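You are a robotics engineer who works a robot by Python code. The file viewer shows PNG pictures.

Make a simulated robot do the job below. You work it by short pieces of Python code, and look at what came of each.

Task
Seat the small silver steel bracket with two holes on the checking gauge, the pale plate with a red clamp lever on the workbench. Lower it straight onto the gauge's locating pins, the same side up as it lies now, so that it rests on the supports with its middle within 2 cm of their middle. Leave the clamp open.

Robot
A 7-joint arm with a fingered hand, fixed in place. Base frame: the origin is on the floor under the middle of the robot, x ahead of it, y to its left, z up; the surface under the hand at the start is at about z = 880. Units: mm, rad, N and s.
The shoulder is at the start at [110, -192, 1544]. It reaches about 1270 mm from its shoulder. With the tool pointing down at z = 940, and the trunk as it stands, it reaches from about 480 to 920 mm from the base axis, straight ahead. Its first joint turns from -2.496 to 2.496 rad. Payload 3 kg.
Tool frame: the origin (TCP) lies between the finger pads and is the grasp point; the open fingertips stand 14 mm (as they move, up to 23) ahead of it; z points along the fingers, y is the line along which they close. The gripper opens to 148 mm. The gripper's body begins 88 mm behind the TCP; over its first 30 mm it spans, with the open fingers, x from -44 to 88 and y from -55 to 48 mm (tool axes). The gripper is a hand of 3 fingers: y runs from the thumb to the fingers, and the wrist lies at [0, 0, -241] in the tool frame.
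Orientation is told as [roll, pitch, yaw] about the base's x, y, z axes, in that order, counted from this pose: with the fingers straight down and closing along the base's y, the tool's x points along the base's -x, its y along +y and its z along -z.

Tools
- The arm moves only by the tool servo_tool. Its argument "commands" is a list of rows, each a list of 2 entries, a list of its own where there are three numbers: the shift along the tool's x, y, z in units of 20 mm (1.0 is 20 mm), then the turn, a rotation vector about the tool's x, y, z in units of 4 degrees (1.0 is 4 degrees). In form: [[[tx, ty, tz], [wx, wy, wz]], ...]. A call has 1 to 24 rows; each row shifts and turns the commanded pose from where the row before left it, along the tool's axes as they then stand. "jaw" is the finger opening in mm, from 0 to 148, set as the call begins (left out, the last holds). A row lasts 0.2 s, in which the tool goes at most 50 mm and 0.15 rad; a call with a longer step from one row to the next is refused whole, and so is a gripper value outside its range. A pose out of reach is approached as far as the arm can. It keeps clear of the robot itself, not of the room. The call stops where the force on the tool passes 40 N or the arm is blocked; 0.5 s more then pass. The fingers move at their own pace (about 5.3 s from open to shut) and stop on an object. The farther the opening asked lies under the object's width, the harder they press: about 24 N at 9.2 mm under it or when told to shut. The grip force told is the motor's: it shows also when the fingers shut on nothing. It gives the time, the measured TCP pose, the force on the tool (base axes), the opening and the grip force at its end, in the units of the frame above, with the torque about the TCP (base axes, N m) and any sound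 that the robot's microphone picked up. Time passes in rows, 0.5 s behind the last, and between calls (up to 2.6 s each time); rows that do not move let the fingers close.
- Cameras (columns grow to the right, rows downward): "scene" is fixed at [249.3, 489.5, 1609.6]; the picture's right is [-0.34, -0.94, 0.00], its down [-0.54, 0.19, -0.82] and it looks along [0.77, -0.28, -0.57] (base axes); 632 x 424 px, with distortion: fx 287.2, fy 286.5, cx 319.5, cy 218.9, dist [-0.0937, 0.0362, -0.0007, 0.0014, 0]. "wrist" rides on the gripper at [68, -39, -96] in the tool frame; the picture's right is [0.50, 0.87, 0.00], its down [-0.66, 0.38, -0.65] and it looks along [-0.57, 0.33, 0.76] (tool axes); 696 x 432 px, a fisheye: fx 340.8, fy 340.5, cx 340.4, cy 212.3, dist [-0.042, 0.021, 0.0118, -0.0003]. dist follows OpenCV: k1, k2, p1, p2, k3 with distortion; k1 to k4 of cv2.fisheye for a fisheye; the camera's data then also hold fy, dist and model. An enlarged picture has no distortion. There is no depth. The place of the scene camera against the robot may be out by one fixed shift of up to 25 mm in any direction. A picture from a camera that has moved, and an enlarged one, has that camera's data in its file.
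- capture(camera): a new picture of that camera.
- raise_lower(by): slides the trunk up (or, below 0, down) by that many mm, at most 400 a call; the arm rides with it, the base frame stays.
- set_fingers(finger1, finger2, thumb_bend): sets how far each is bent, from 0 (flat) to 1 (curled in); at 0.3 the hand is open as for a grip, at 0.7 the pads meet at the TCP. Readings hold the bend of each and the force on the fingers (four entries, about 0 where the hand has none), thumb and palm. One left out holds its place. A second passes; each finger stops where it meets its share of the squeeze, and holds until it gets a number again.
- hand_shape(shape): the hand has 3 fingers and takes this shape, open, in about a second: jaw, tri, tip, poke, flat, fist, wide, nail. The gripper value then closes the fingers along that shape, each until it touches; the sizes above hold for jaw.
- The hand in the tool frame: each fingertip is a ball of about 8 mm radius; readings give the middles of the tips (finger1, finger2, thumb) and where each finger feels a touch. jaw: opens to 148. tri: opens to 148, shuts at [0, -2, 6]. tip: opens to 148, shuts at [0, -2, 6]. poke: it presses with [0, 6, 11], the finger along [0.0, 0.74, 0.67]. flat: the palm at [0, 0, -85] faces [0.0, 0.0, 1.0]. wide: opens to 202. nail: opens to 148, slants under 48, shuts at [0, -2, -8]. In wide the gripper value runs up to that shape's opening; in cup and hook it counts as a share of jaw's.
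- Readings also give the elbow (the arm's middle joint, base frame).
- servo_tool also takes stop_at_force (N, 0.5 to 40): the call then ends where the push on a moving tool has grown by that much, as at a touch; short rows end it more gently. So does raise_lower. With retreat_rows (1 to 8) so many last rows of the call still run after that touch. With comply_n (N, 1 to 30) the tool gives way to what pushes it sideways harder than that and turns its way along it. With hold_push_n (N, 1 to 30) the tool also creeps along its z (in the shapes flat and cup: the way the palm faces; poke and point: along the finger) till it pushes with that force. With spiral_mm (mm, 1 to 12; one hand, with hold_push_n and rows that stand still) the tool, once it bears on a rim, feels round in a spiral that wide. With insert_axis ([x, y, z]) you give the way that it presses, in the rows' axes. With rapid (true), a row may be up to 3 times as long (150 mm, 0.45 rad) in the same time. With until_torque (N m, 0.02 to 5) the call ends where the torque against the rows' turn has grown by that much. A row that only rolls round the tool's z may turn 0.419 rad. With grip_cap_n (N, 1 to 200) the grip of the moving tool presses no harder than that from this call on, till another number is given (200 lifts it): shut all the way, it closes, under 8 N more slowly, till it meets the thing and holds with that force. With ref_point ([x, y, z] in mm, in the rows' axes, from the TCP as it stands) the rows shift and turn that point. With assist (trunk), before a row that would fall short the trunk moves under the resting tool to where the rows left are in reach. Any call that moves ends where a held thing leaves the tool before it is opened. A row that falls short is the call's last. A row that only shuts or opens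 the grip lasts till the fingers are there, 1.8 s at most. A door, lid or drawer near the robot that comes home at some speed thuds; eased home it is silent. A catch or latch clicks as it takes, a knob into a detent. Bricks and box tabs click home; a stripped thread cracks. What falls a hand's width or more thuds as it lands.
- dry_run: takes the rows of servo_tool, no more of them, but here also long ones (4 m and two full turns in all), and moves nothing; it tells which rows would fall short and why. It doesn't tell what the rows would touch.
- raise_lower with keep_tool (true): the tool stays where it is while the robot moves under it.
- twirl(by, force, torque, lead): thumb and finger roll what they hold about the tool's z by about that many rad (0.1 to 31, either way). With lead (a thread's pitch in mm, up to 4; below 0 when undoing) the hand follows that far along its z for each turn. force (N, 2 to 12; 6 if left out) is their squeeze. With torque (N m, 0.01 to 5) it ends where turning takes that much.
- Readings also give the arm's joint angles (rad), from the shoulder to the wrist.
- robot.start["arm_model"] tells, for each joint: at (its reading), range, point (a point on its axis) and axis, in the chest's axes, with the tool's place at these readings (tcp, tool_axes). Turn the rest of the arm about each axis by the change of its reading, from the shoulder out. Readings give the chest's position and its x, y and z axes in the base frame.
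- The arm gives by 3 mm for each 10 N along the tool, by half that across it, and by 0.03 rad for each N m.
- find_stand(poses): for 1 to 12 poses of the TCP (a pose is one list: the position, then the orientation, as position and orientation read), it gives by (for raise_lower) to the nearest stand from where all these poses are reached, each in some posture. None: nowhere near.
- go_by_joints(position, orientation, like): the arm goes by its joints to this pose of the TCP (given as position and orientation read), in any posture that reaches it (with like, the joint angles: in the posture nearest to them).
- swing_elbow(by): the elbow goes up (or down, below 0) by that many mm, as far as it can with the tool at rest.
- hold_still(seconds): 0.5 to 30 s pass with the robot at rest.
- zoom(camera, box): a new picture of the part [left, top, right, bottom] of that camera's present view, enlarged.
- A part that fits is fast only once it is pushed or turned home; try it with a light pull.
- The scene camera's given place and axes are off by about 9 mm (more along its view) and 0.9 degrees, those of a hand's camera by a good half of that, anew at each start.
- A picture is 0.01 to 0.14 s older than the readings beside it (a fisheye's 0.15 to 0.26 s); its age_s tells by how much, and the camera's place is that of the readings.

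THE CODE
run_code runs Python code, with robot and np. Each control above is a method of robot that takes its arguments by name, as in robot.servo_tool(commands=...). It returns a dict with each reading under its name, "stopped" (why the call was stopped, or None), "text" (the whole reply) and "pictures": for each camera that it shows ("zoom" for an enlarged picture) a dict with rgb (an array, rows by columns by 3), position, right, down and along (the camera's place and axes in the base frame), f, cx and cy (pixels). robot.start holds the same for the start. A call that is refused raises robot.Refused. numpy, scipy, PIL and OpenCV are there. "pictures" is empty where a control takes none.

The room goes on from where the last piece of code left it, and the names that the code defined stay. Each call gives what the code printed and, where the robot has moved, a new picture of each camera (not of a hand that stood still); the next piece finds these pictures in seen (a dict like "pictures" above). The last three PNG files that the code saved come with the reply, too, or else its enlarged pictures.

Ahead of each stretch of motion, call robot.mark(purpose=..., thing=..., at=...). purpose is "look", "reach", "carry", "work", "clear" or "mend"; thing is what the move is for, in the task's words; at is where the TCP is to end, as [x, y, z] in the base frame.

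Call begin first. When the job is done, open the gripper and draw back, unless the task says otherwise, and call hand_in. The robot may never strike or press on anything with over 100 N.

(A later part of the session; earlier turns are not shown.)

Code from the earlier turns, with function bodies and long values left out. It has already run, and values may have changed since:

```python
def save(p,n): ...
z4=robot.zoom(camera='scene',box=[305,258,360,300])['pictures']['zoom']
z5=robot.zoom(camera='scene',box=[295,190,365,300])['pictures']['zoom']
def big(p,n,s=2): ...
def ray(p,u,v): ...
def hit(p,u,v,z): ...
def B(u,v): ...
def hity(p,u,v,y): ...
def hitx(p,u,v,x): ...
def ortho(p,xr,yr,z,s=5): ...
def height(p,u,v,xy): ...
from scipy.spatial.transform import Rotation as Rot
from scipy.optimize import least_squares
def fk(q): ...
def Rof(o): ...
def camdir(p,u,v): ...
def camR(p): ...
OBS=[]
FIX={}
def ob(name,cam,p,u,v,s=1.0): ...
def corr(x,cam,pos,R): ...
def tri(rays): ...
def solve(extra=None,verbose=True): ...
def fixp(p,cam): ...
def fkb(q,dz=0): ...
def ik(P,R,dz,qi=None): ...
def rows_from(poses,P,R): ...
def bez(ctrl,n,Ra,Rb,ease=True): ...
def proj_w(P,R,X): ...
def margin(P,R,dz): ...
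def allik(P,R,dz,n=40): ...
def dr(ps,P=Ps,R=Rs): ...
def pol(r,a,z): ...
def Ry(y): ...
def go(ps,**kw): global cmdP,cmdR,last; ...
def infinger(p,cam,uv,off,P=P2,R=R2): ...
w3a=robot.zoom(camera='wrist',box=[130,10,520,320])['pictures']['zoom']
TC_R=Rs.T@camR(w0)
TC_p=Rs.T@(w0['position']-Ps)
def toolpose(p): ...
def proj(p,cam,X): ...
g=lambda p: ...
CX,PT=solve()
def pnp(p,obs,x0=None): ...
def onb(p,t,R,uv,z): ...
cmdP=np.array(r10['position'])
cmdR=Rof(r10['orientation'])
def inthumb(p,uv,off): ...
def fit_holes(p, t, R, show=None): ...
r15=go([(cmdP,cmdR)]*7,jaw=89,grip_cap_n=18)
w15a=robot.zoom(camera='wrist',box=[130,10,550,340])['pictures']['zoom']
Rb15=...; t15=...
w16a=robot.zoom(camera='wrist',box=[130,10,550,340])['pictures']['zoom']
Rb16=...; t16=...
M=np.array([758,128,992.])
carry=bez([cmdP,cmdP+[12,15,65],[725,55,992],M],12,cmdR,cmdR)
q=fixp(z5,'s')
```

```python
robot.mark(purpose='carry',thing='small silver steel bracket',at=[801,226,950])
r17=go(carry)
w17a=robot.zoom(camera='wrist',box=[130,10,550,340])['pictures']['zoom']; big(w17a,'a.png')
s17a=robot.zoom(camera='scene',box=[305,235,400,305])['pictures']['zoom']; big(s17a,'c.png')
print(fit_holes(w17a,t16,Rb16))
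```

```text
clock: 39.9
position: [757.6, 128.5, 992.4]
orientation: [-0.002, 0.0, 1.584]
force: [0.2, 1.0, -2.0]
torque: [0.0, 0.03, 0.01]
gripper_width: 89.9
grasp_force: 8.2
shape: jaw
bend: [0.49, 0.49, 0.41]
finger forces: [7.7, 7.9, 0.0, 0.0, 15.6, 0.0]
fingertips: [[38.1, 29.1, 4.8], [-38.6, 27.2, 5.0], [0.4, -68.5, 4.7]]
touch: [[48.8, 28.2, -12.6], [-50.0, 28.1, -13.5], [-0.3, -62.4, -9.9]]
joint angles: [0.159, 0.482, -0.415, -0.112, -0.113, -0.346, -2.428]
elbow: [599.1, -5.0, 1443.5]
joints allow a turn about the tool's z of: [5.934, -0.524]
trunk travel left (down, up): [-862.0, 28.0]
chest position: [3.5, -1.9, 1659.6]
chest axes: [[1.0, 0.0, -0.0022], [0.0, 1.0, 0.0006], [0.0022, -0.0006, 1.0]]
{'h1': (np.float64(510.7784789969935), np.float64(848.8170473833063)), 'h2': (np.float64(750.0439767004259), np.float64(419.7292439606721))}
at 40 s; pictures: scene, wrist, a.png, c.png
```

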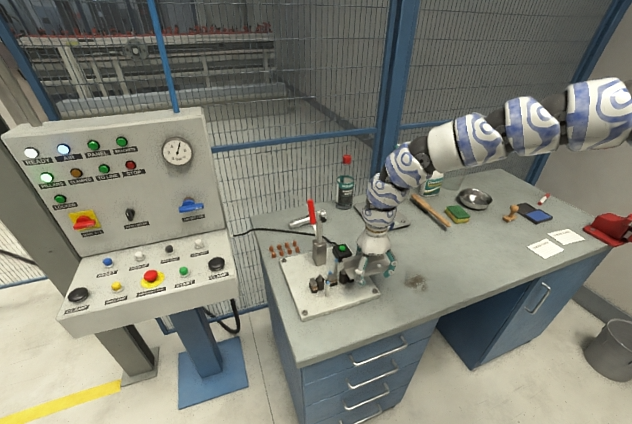

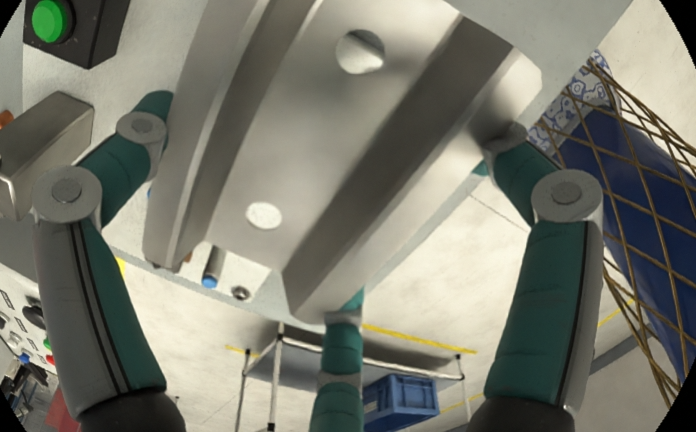

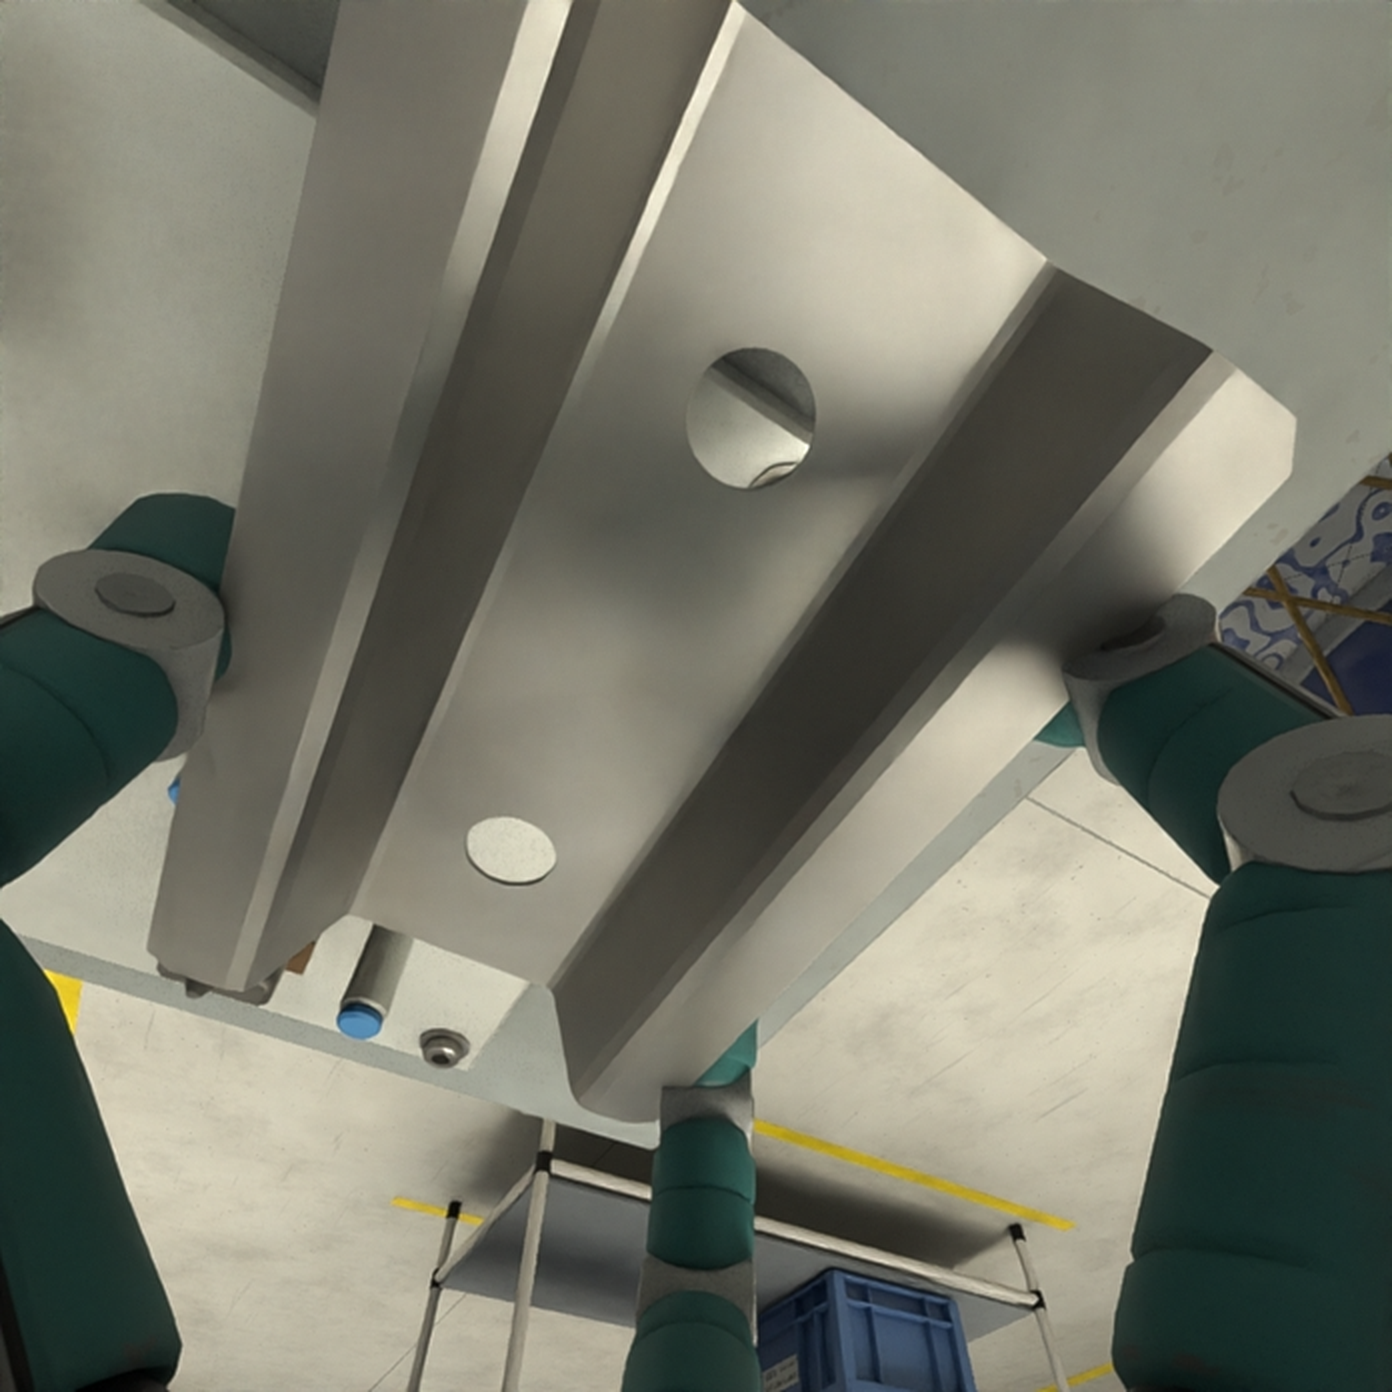

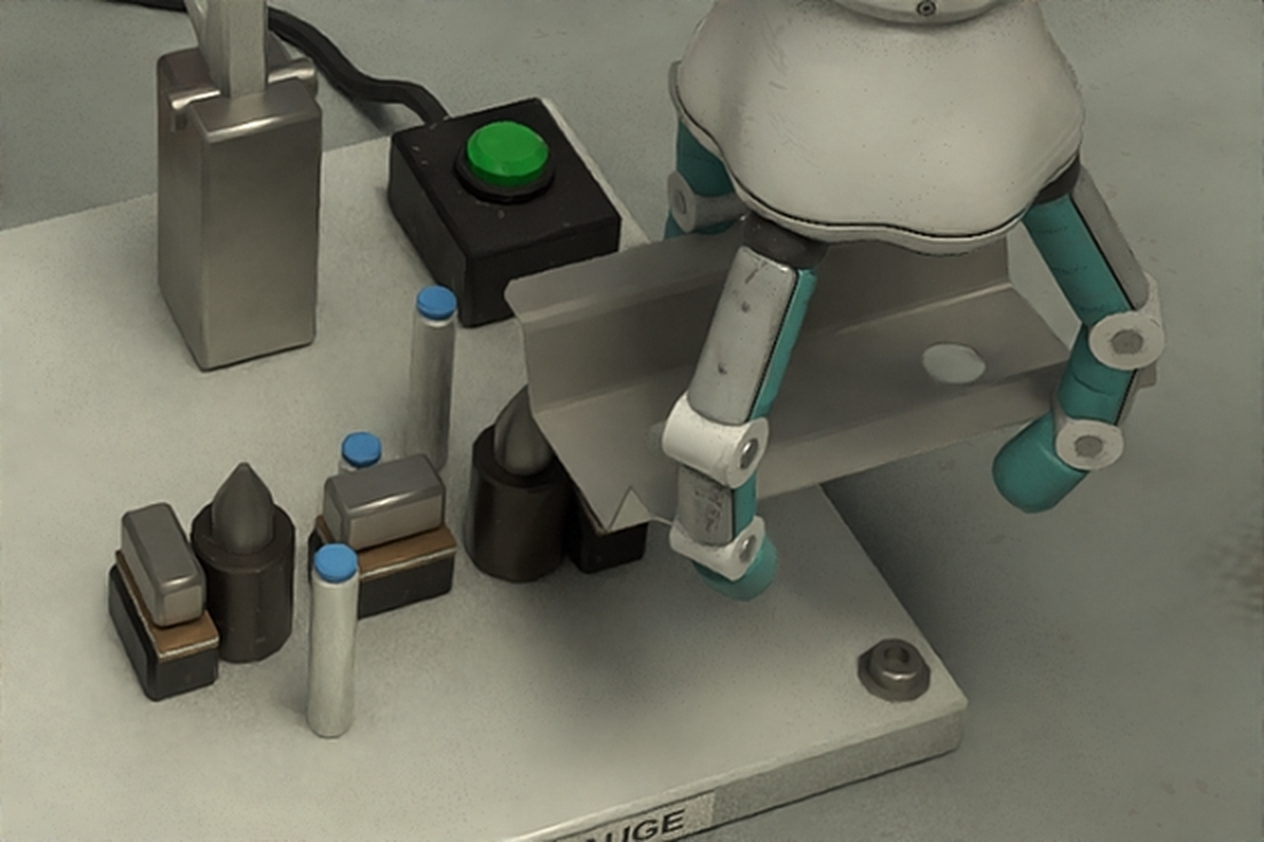

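```python
robot.mark(purpose='carry',thing='small silver steel bracket',at=[801,226,950])
r18=robot.raise_lower(by=-150,keep_tool=True); print(r18['text'])
w18a=robot.zoom(camera='wrist',box=[130,10,550,340])['pictures']['zoom']; big(w18a,'a.png')
w18b=robot.zoom(camera='wrist',box=[135,190,300,320])['pictures']['zoom']; big(w18b,'b.png')
s18a=robot.zoom(camera='scene',box=[305,235,400,305])['pictures']['zoom']; big(s18a,'c.png')
print(fit_holes(w18a,t16,Rb16),toolpose(w17a)[0],toolpose(w18a)[0])
```

```text
clock: 43.0
position: [757.3, 128.0, 992.7]
orientation: [-0.002, 0.0, 1.584]
force: [-0.4, 0.3, -1.8]
torque: [-0.01, 0.03, -0.03]
gripper_width: 93.3
grasp_force: 7.8
shape: jaw
bend: [0.47, 0.47, 0.41]
finger forces: [4.6, 4.5, 0.0, 0.0, 9.1, 0.0]
fingertips: [[40.6, 30.7, 6.6], [-40.8, 30.0, 6.6], [0.4, -68.5, 4.7]]
touch: [[50.2, 28.2, -12.9], [-50.9, 28.2, -13.4], [-0.3, -62.7, -9.1]]
joint angles: [0.407, 0.581, -0.611, -0.099, 0.171, -0.412, -2.398]
elbow: [586.8, -29.8, 1410.3]
trunk travel left (down, up): [-712.0, 178.0]
chest position: [3.1, -2.7, 1509.7]
chest axes: [[1.0, 0.0, -0.0022], [0.0, 1.0, 0.0007], [0.0022, -0.0007, 1.0]]
{'h1': (np.float64(510.7784789969935), np.float64(849.8170473833063)), 'h2': (np.float64(751.0439767004259), np.float64(419.7292439606721))} [756.82 129.5  991.85] [756.63 129.05 992.19]
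at 43 s; pictures: scene, wrist, a.png, b.png, c.png
```

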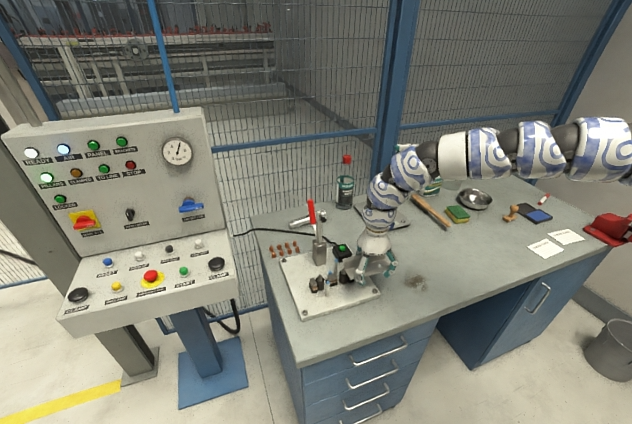

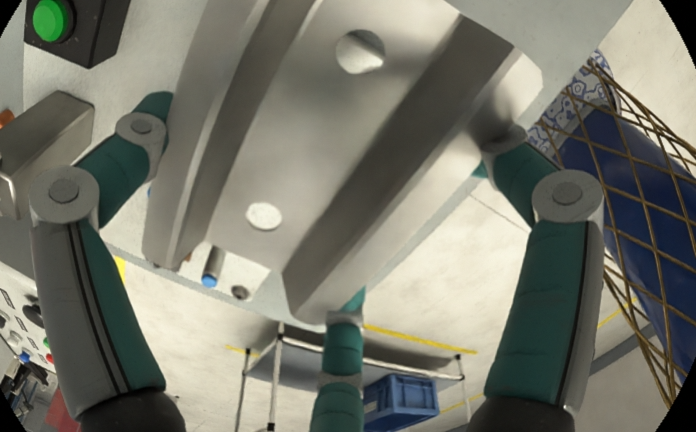

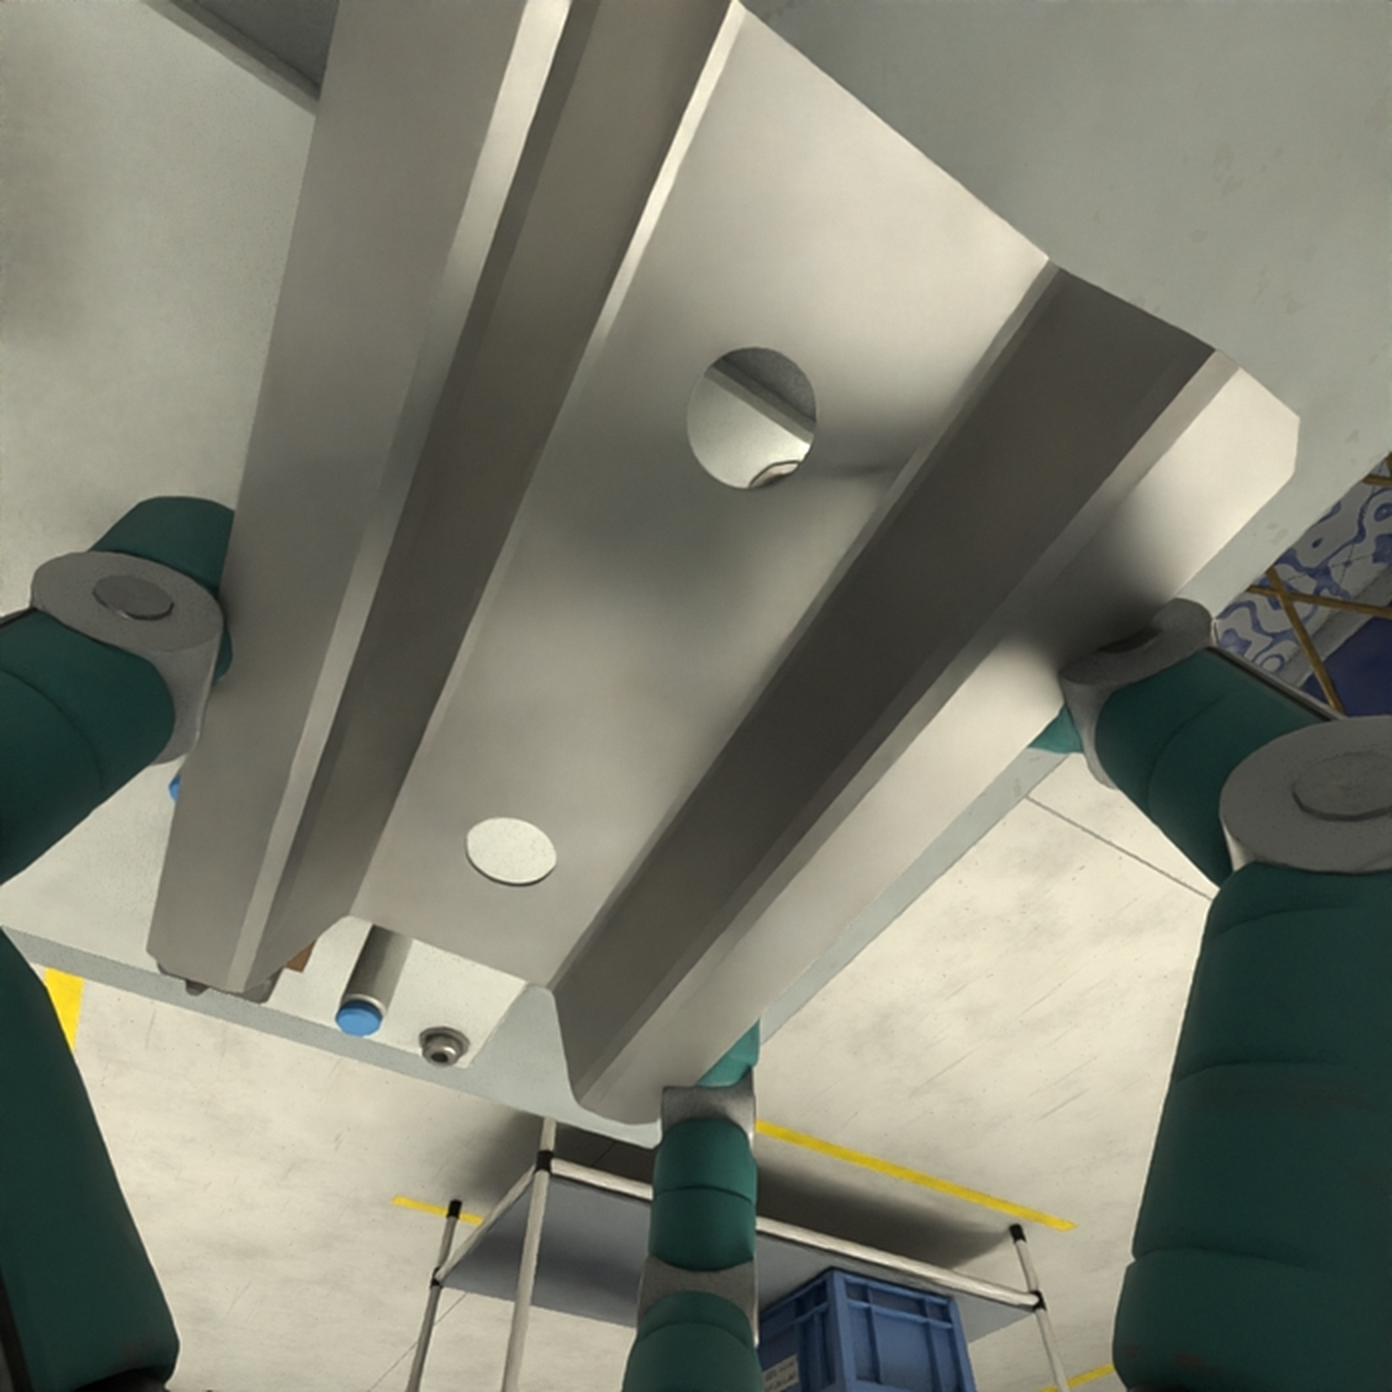

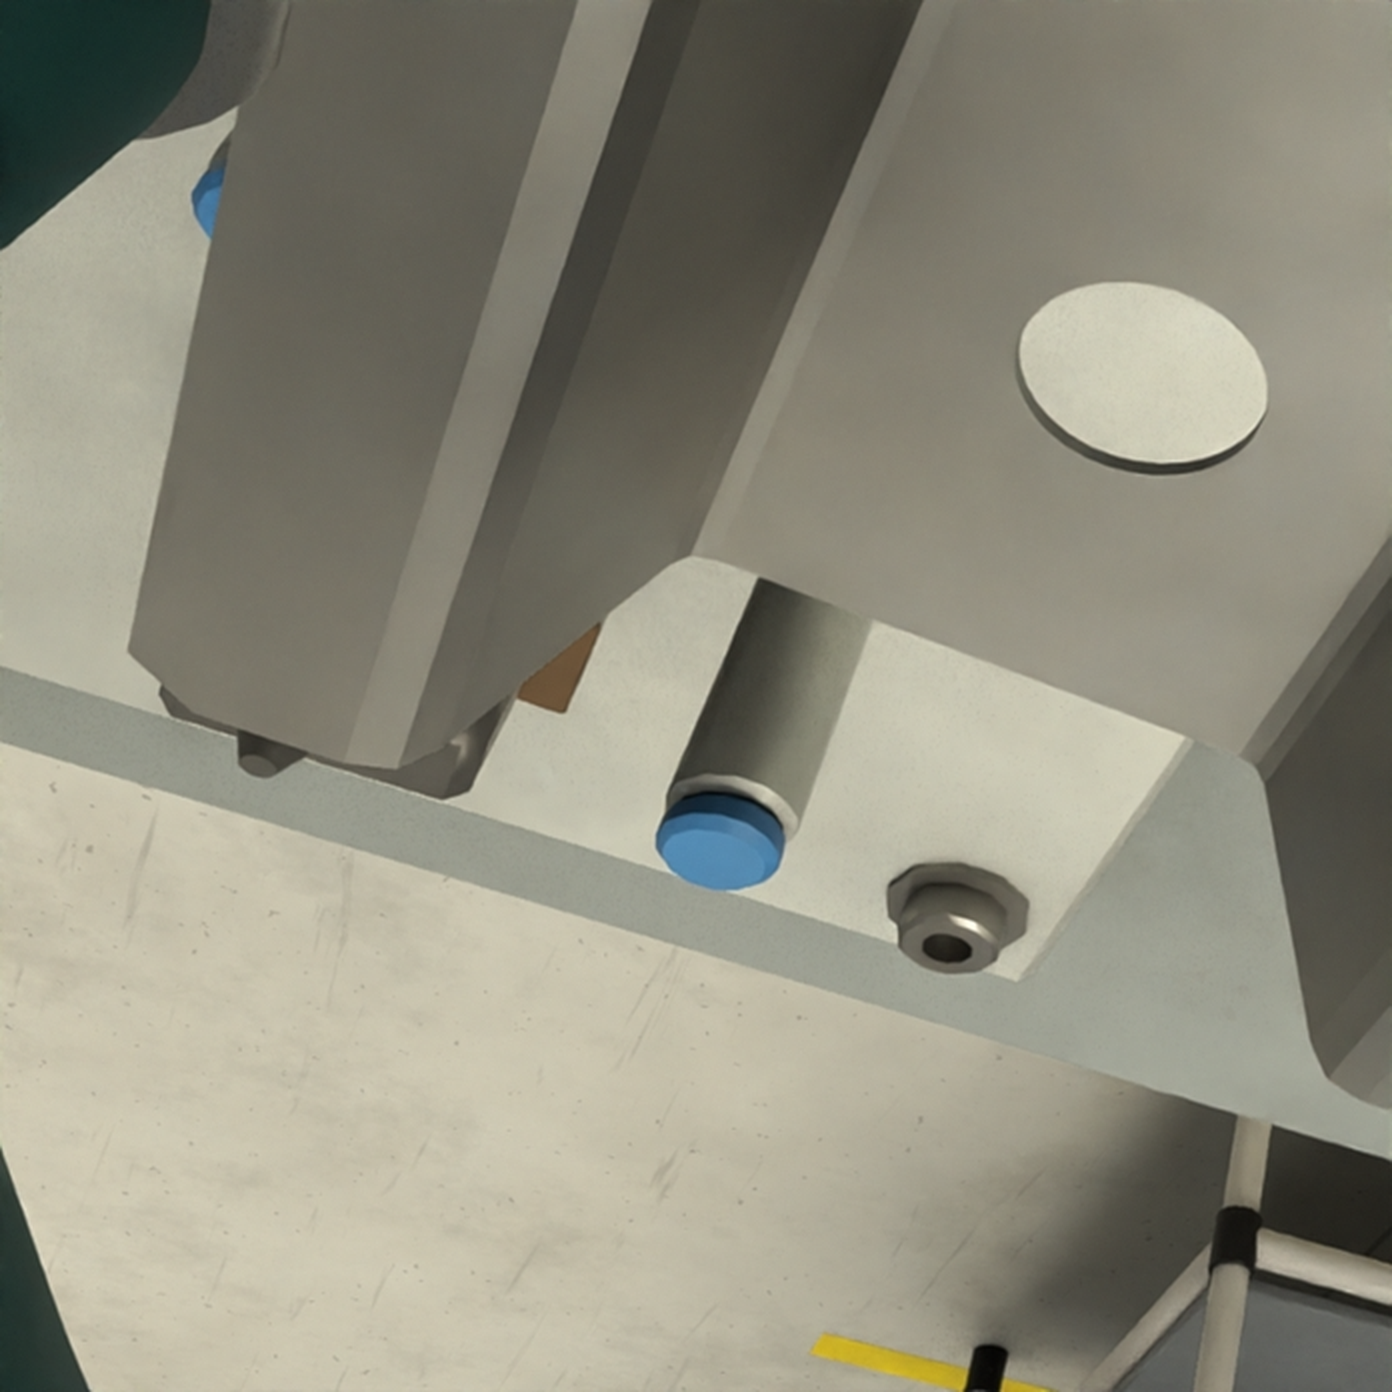

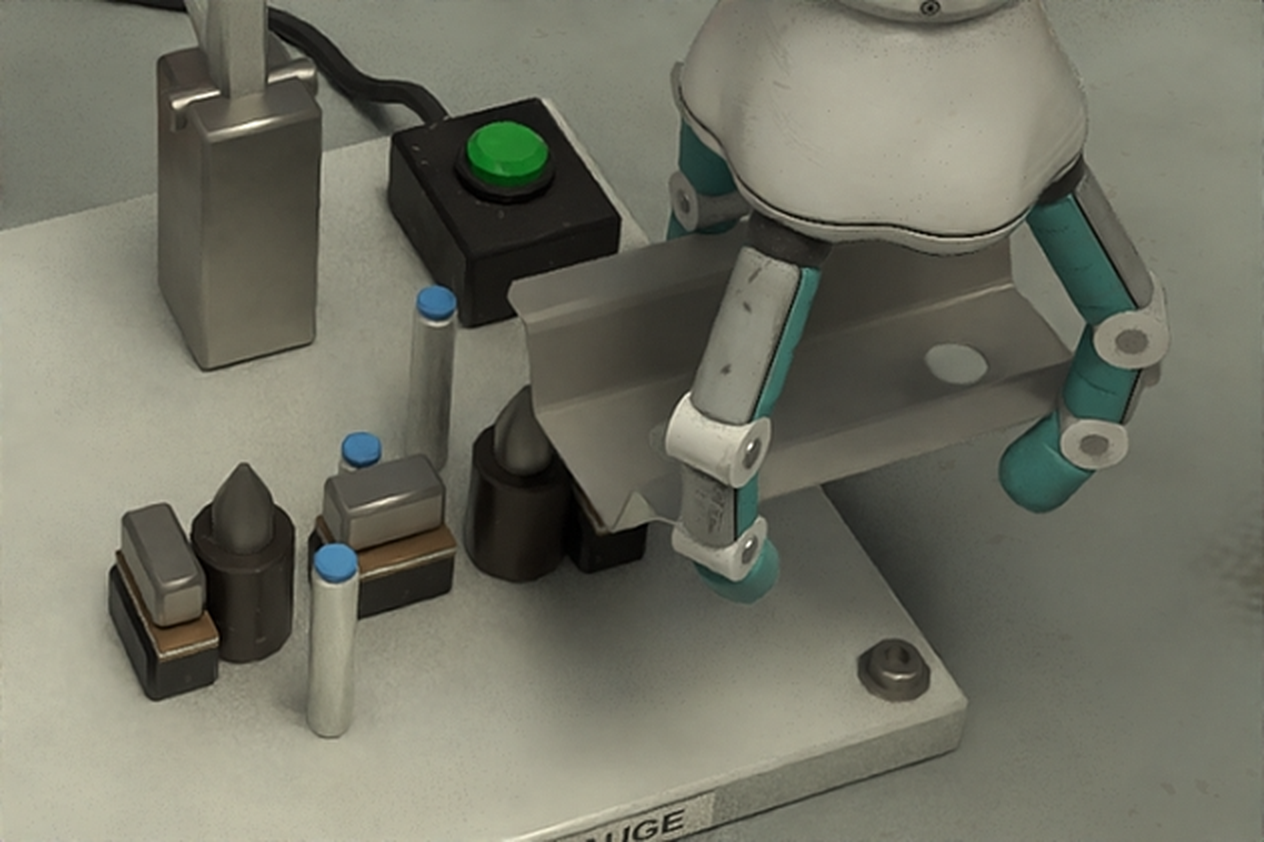

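```python
o18=dict(h2=(752,419),h1=(511.5,851.5),bNR=(1296,474),bFL=(147,949),fNR=(1047,259),fFL=(358,916),fNL=(546,986),cNR=(1299,418),fFR=(745,10))
t18,Rb18=pnp(w18a,o18)
for n,b in dict(h2=(956,364),bFL=(514,282),fFL=(541,422),fFR=(1017,288)).items(): ob(n+'_18','w',w18a,*o18[n],0.6); ob(n+'_18','s',s18a,*b,0.8)
ob('p1','w',w18b,259,765,.5); ob('sens1','w',w18b,716,855,.5); ob('screw1','w',w18b,947,948,.7)
def solve2():
    names=[n for n in dict.fromkeys(o[0] for o in OBS) if n not in FIX and sum(o[0]==n for o in OBS)>1]
    use=[o for o in OBS if o[0] in names or o[0] in FIX]
    views=list(dict.fromkeys(tuple(o[2]) for o in use if o[1]=='w')); k0=12+6*len(views)
    X0=np.concatenate([CX,np.zeros(6*len(views))]+[tri([(o[2],o[3]@o[4]) for o in OBS if o[0]==n]) for n in names])
    def res(x):
        P={n:x[k0+3*i:k0+3+3*i] for i,n in enumerate(names)}; P.update(FIX); r=[]
        dR={'s':Rot.from_rotvec(x[3:6]).as_matrix(),'w':Rot.from_rotvec(x[9:12]).as_matrix()}; dt={'s':x[0:3],'w':x[6:9]}
        V={v:(x[12+6*i:15+6*i],Rot.from_rotvec(x[15+6*i:18+6*i]).as_matrix()) for i,v in enumerate(views)}
        for n,cam,pos,R,d,s in use:
            if cam=='w' and n not in FIX: a,b=V[tuple(pos)]; pos=pos+a; R=b@R
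            r+=list(np.cross(P[n]-(pos+R@dt[cam]),R@dR[cam]@d)/(0.5*s))
        r+=list(x[0:3]/15)+list(x[3:6]/0.011)+list(x[6:9]/3.5)+list(x[9:12]/0.007)
        r+=list((x[12:k0].reshape(-1,6)/[1,1,1,.003,.003,.003]).ravel())
        r+=[(P['p1'][2]-P['p2'][2])/.2,(P['h1'][2]-P['h2'][2])/.2,(P['sens1'][2]-P['sens2'][2])/.2,(P['screw1'][2]-P['screw2'][2])/.3,(P['spot'][2]-P['h1'][2])/1.5,(P['logo'][2]-P['d1'][2])/1]
        return np.array(r)
    S=least_squares(res,X0,x_scale='jac'); x=S.x
    print('cost',S.cost,x[:3],np.degrees(x[3:6]),x[6:9],np.degrees(x[9:12])); print(x[12:k0].reshape(-1,6)*[1,1,1,1000,1000,1000])
    return x[:12],{n:x[k0+3*i:k0+3+3*i] for i,n in enumerate(names)},x[12:k0].reshape(-1,6)
CX,PT,VV=solve2()
for n in ('p1','p2','sens1','sens2','h2_18','bFL_18','fFL_18','fFR_18','h1','h2'): print(n,PT[n])
TCp,TCR=corr(CX,'w',TC_p,TC_R)
t3,Rb3_=pnp(w3a,dict(h2=(749.5,433.5),h1=(525,871),bNR=(1252,496),bNL=(684,1141),bFL=(157,976)))
t18,Rb18=pnp(w18a,o18)
P18,R18=toolpose(w18a); dv=Rot.from_rotvec(VV[-1,3:]).as_matrix(); cp=np.array(w18a['position'])
bm=cp+VV[-1,:3]+dv@(P18+R18@t18-cp); bR=dv@R18@Rb18
print('bracket middle',bm,'rot',np.degrees(Rot.from_matrix(bR).as_rotvec()))
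gm=(PT['p1']+PT['p2'])/2; d=PT['p1']-PT['p2']; print('gauge',gm,np.degrees(np.arctan2(-d[0],d[1])),'shift',gm-bm)
d=PT['screw1']-PT['screw2']; print('plate yaw',np.degrees(np.arctan2(-d[0],d[1])))
```

```text
t [  7.08 -16.18  12.45] rot deg [-0.44  1.42  0.12] res [0.24 0.13 0.14 0.4  0.14 0.79 0.4  0.09 0.22]
cost 44.17941749092196 [ 7.49  5.02 13.44] [-0.88  1.04  0.02] [3.62 2.73 3.5 ] [ 0.39 -0.02  0.22]
[[-0.6  -0.13 -0.45 -0.99  0.96  0.69]
 [ 0.17 -0.13 -0.21 -1.02  1.6  -0.74]
 [ 0.39  0.27 -0.59 -1.7  -0.96 -0.15]
 [ 0.7   0.48  0.89  2.53  1.22 -1.75]
 [ 0.12 -0.06  0.49  1.08 -0.99  0.25]
 [-0.85 -1.18 -0.02 -1.01  0.91  0.65]]
p1 [817.29 259.08 959.97]
p2 [817.88 179.74 959.98]
sens1 [779.38 249.69 961.17]
sens2 [854.96 190.04 961.17]
h2_18 [772.6   80.76 977.23]
bFL_18 [ 816.47  187.34 1001.67]
fFL_18 [789.97 190.61 978.48]
fFR_18 [792.43  51.08 976.66]
h1 [708.37 -18.62 881.19]
h2 [708.62 -98.42 881.19]
t [ -0.14 -22.31  25.27] rot deg [-0.45 -0.54 -0.01] res [0.37 0.31 0.4  0.32 0.11]
t [  7.37 -16.16  13.36] rot deg [0.02 1.63 0.16] res [0.24 0.13 0.14 0.4  0.14 0.79 0.4  0.09 0.22]
bracket middle [771.94 120.61 978.81] rot [-0.08  1.55  1.08]
gauge [817.58 219.41 959.98] 0.430078363714824 shift [ 45.65  98.8  -18.83]
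plate yaw 0.14355268819193784
at 43 s; pictures: none, as the robot has not moved
```

```python
Rwant=Rot.from_euler('z',0.3,degrees=True).as_matrix()
dR=Rwant@bR.T
off=R18@t18
H=cmdP+np.r_[(gm-bm)[:2],966.5-bm[2]]+off-dR@off
Rh=dR@cmdR
top=H+[0,0,cmdP[2]-H[2]]
ps=bez([cmdP,top-[1,2,3]],9,cmdR,Rh)+[(H+[0,0,4],Rh),(H,Rh)]
print(H,[p.round(0) for p,_ in ps])
t=dr(ps+[(H-[0,0,32],Rh),(H+[3,3,-32],Rh)],cmdP,cmdR); print(t)
if t.startswith('every'):
    robot.mark(purpose='carry',thing='small silver steel bracket',at=list(map(float,H-[0,0,28])))
    r19=go(ps)
    w19a=robot.zoom(camera='wrist',box=[130,10,550,340])['pictures']['zoom']; big(w19a,'a.png')
    s19a=robot.zoom(camera='scene',box=[295,248,367,304])['pictures']['zoom']; big(s19a,'c.png')
```

```text
[803.39 227.   979.25] [array([760., 133., 992.]), array([764., 142., 992.]), array([771., 156., 991.]), array([777., 170., 991.]), array([783., 183., 990.]), array([790., 197., 990.]), array([796., 211., 989.]), array([800., 220., 989.]), array([802., 225., 989.]), array([803., 227., 983.]), array([803., 227., 979.])]
every row is in reach
clock: 46.7
position: [803.4, 226.2, 977.2]
orientation: [-0.03, -0.002, 1.567]
force: [-0.3, 0.3, -2.1]
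torque: [0.01, 0.05, -0.03]
gripper_width: 90.7
grasp_force: 6.6
shape: jaw
bend: [0.48, 0.48, 0.42]
finger forces: [6.6, 6.9, 0.0, 0.1, 13.5, 0.1]
fingertips: [[39.0, 29.0, 4.4], [-39.1, 29.2, 5.2], [0.4, -68.5, 4.7]]
touch: [[50.0, 28.2, -12.9], [-49.8, 28.2, -13.6], [0.1, -62.0, -9.1]]
joint angles: [-0.091, 0.494, -0.312, -0.014, -0.073, -0.475, -2.416]
elbow: [602.1, 63.8, 1352.1]
joints allow a turn about the tool's z of: [5.76, -0.524]
trunk travel left (down, up): [-712.0, 178.0]
chest position: [4.4, -0.2, 1510.1]
chest axes: [[1.0, 0.0, -0.0023], [0.0, 1.0, 0.0002], [0.0023, -0.0002, 1.0]]
at 47 s; pictures: scene, wrist, a.png, c.png
```

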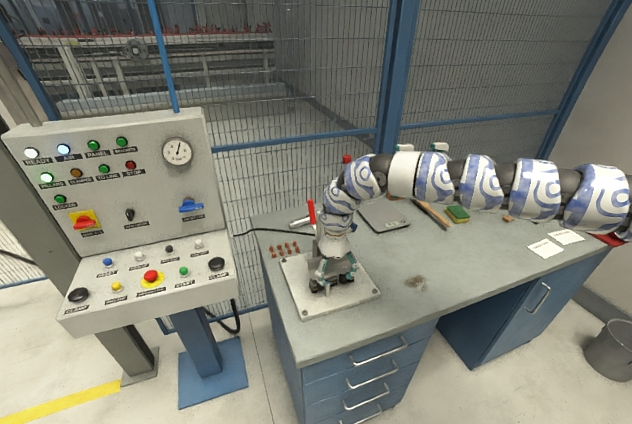

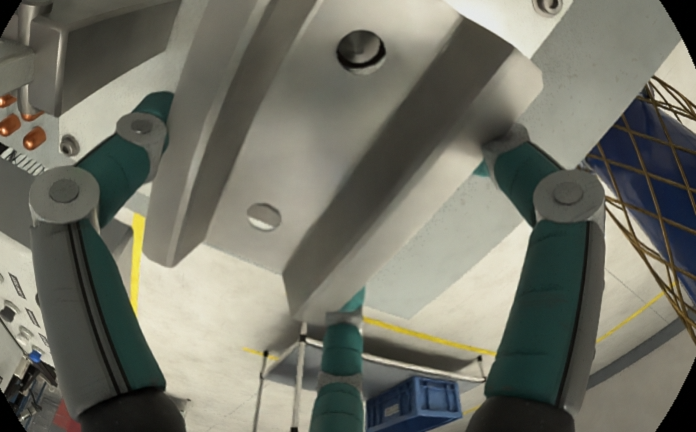

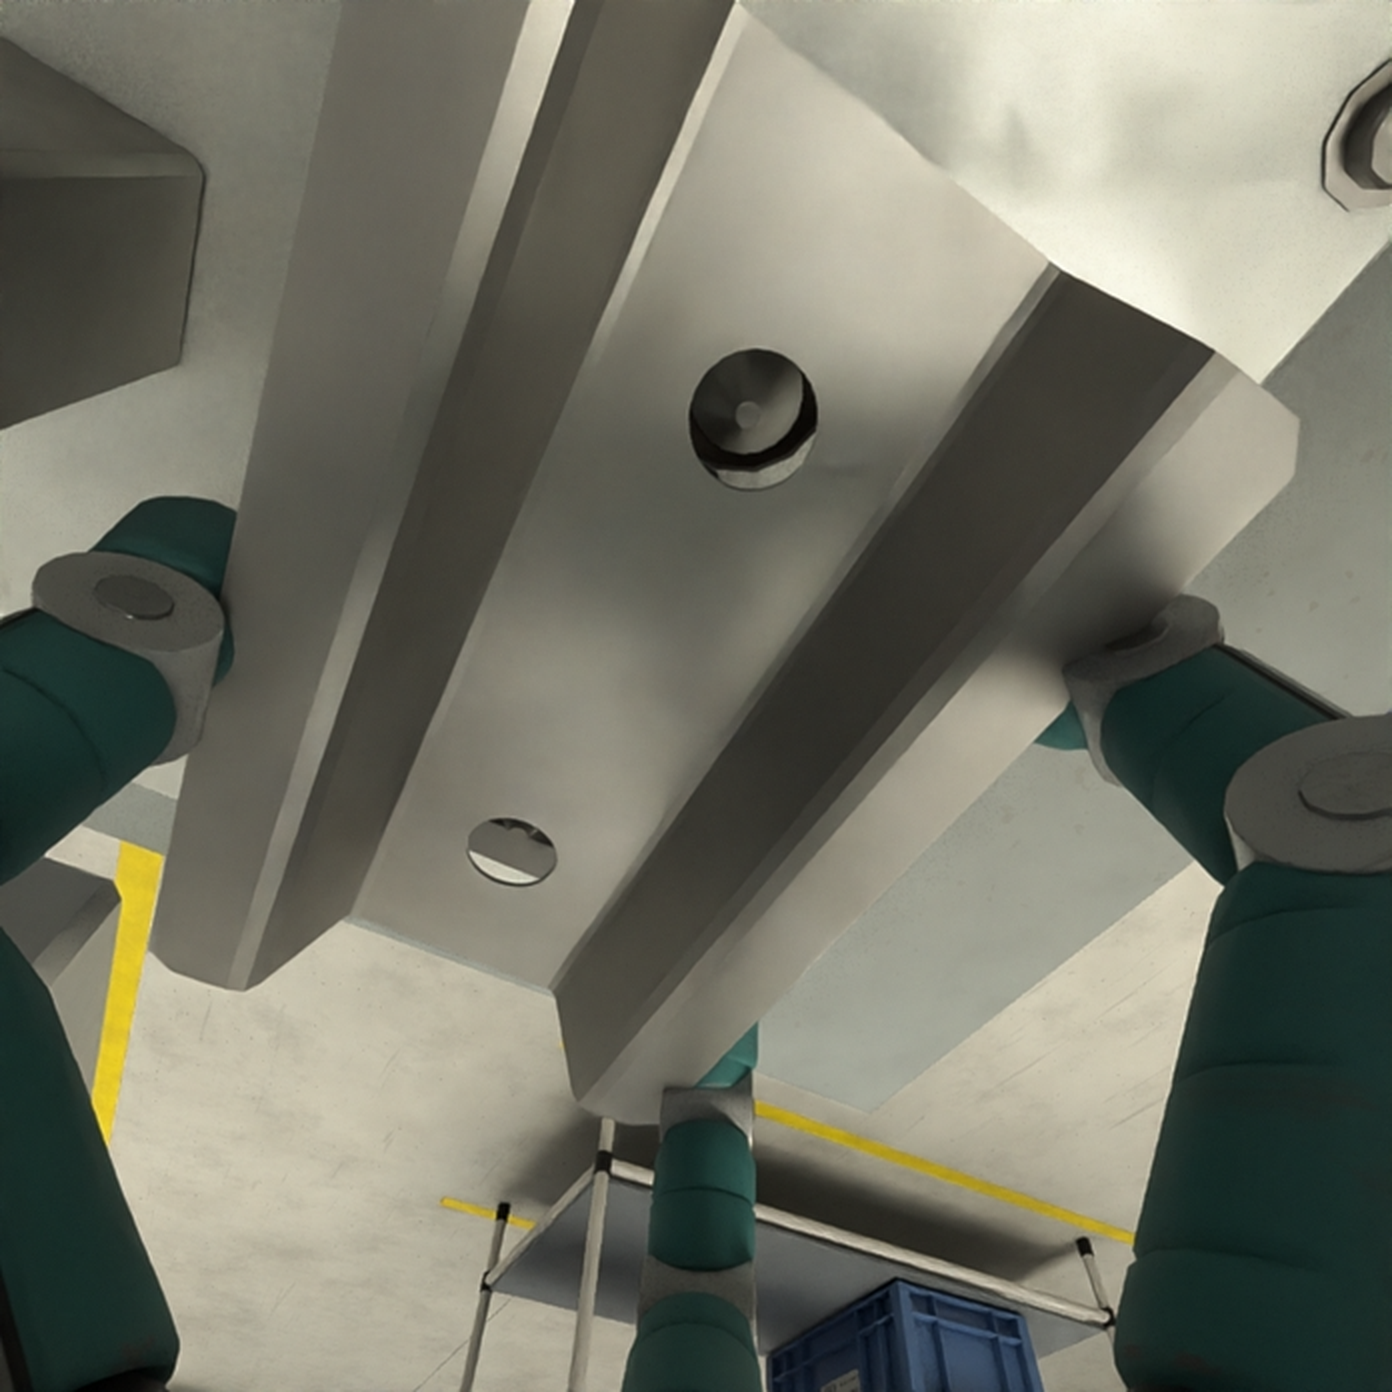

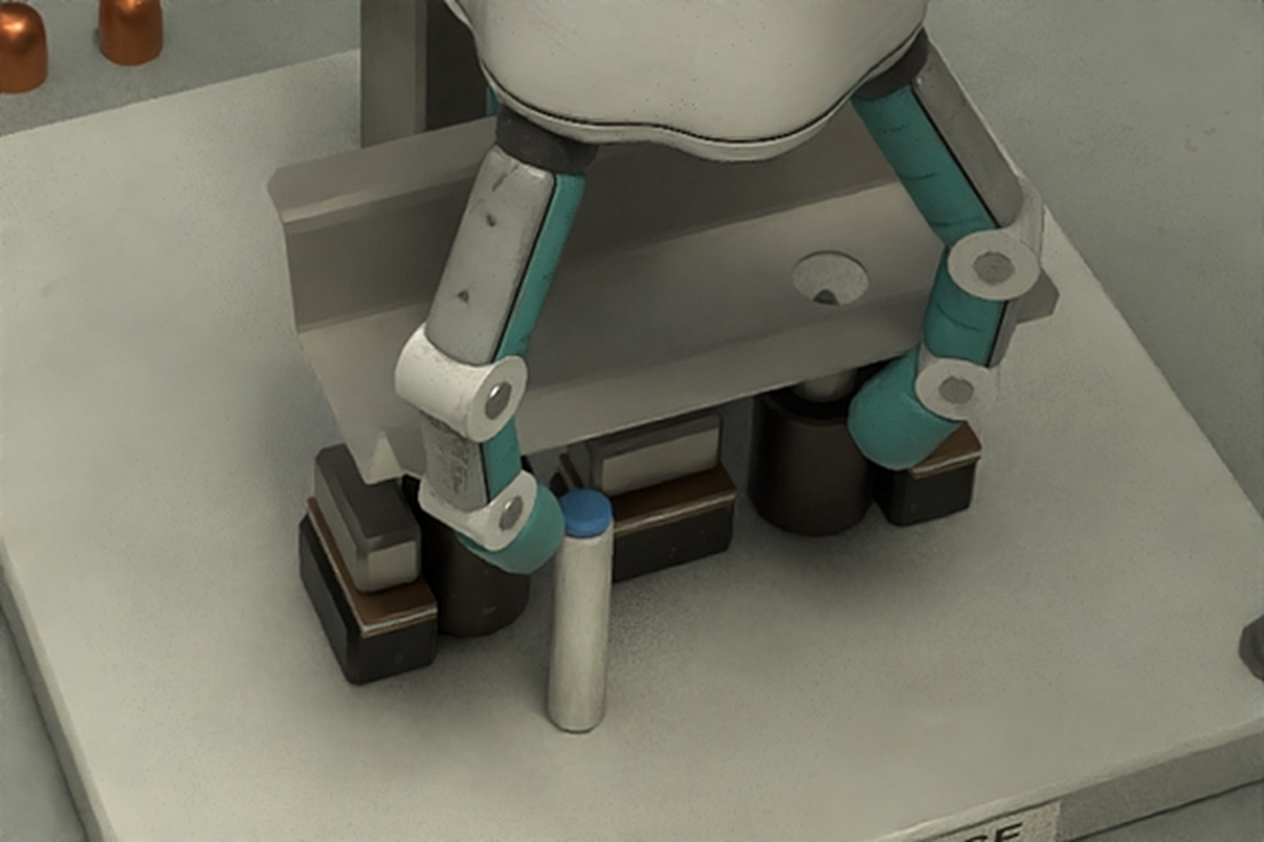

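```python
o19=dict(h2=(754,420),h1=(512.5,852.5),bNR=(1296,475),bFL=(148,950),fNR=(1049,263),fNL=(547,988),cNR=(1299,419))
t19,Rb19=pnp(w19a,o19)
def wray(p,cam,uv):
    pos,R=corr(CX,cam,np.array(p['position']),camR(p)); return pos,R@camdir(p,*B(*uv))
hh=tri([wray(w19a,'w',o19['h2']),wray(s19a,'s',(830,279))]); pp=tri([wray(w19a,'w',(748,414)),wray(s19a,'s',(826,292))])
print('hole',hh,'pin',pp,pp-hh)
dz=(pp-hh)[2]
print('pin2 in bracket',onb(w19a,t19,Rb19,(748,414),dz)-onb(w19a,t19,Rb19,o19['h2'],0),'pin1',onb(w19a,t19,Rb19,(510,826),dz)-onb(w19a,t19,Rb19,o19['h1'],0))
P19,R19=toolpose(w19a); print(P19,np.degrees(Rot.from_matrix(R19@Rb19).as_rotvec()))
for k,t in zip(('f1','f2','th'),r19['fingertips']): print(k,Rb19.T@(np.array(t)-t19))
q=fixp(z4,'s'); print('support top',height(q,*B(620,355),gm[:2]))
```

```text
t [  7.45 -15.97  13.39] rot deg [ 0.36  1.41 -0.09] res [0.2  0.11 0.11 0.06 0.2  0.02 0.06]
hole [818.49 178.85 963.08] pin [818.95 179.32 959.02] [ 0.45  0.46 -4.06]
pin2 in bracket [ 0.43  0.47 -4.06] pin1 [ 2.09 -1.96 -4.06]
[802.48 226.17 978.24] [ 0.32 -0.25 -0.26]
f1 [-45.14 -31.56   8.08]
f2 [-45.43  46.53   6.78]
th [52.29  7.19  9.94]
support top [817.76 219.78 938.08]
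at 47 s; pictures: none, as the robot has not moved
```

```python
w19b=robot.zoom(camera='wrist',box=[215,170,315,270])['pictures']['zoom']; big(w19b,'a.png')
```

```text
at 47 s; pictures: a.png
```

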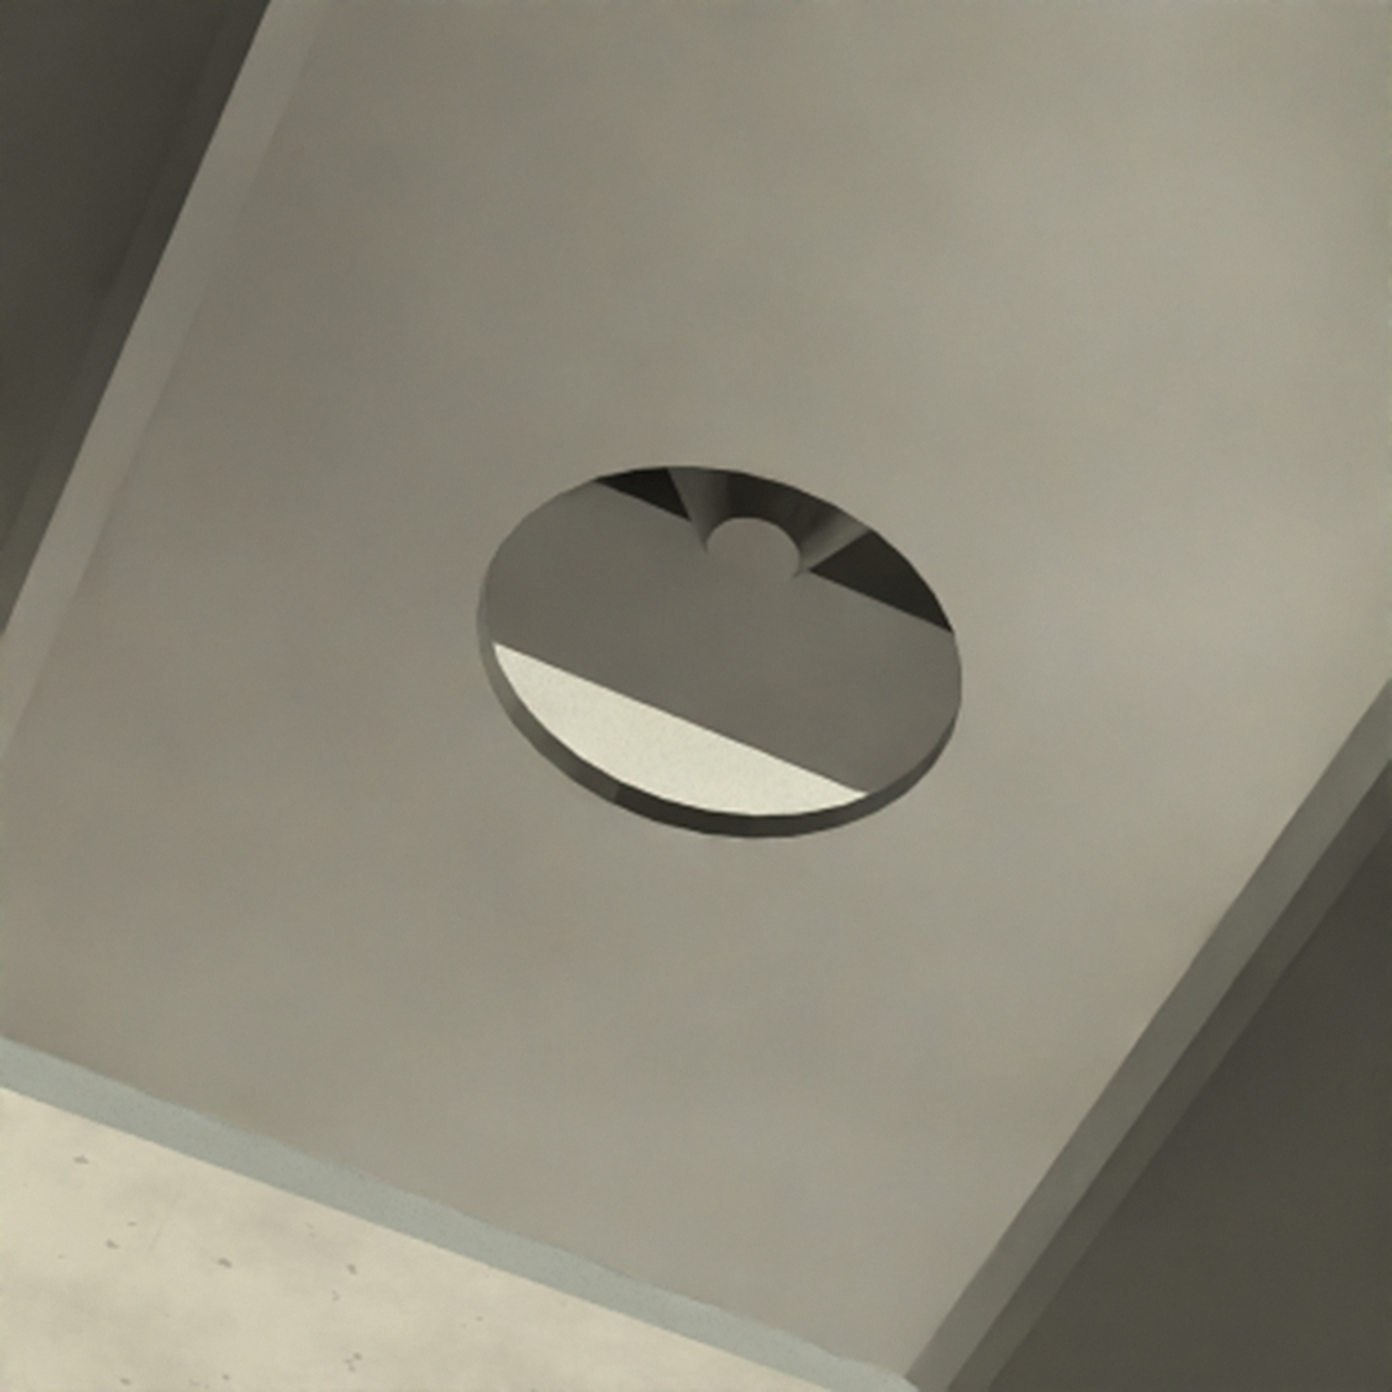

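```python
for d in (-3.5,-4.06,-4.5): print(d,onb(w19b,t19,Rb19,(753,552),d)-onb(w19b,t19,Rb19,(719.5,655),0))
```

```text
-3.5 [ 0.19 -1.67 -3.5 ]
-4.06 [ 0.11 -1.19 -4.06]
-4.5 [ 0.05 -0.82 -4.5 ]
at 47 s; pictures: none, as the robot has not moved
```

```python
S0=cmdP+[0.3,0.3,0]
ps=[(S0-[0,0,d],cmdR) for d in np.cumsum([3,4,4,3,3,2,2,1.5,1.5,1,1,1])]
robot.mark(purpose='carry',thing='small silver steel bracket',at=list(map(float,S0-[0,0,25])))
r20=go(ps,stop_at_force=5)
w20a=robot.zoom(camera='wrist',box=[130,10,550,340])['pictures']['zoom']; big(w20a,'a.png')
s20a=robot.zoom(camera='scene',box=[295,248,367,304])['pictures']['zoom']; big(s20a,'c.png')
```

```text
clock: 49.4
position: [803.1, 226.1, 953.7]
orientation: [-0.031, -0.001, 1.569]
force: [-1.3, 1.4, 2.1]
torque: [-0.07, -0.02, 0.05]
gripper_width: 91.0
grasp_force: 5.6
shape: jaw
bend: [0.48, 0.48, 0.42]
finger forces: [6.1, 6.8, 0.0, 0.0, 11.5, 0.0]
fingertips: [[39.0, 29.0, 4.4], [-40.0, 30.3, 5.9], [-0.3, -67.3, 5.3]]
touch: [[50.8, 28.3, -12.6], [-50.9, 28.3, -13.1], [-0.1, -61.9, -10.2]]
joint angles: [-0.143, 0.48, -0.276, -0.009, -0.093, -0.466, -2.435]
elbow: [601.7, 70.1, 1328.3]
joints allow a turn about the tool's z of: [5.585, -0.524]
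trunk travel left (down, up): [-712.0, 178.0]
chest position: [3.9, -0.2, 1510.2]
chest axes: [[1.0, 0.0001, -0.002], [-0.0001, 1.0, 0.0002], [0.002, -0.0002, 1.0]]
at 49 s; pictures: scene, wrist, a.png, c.png
```

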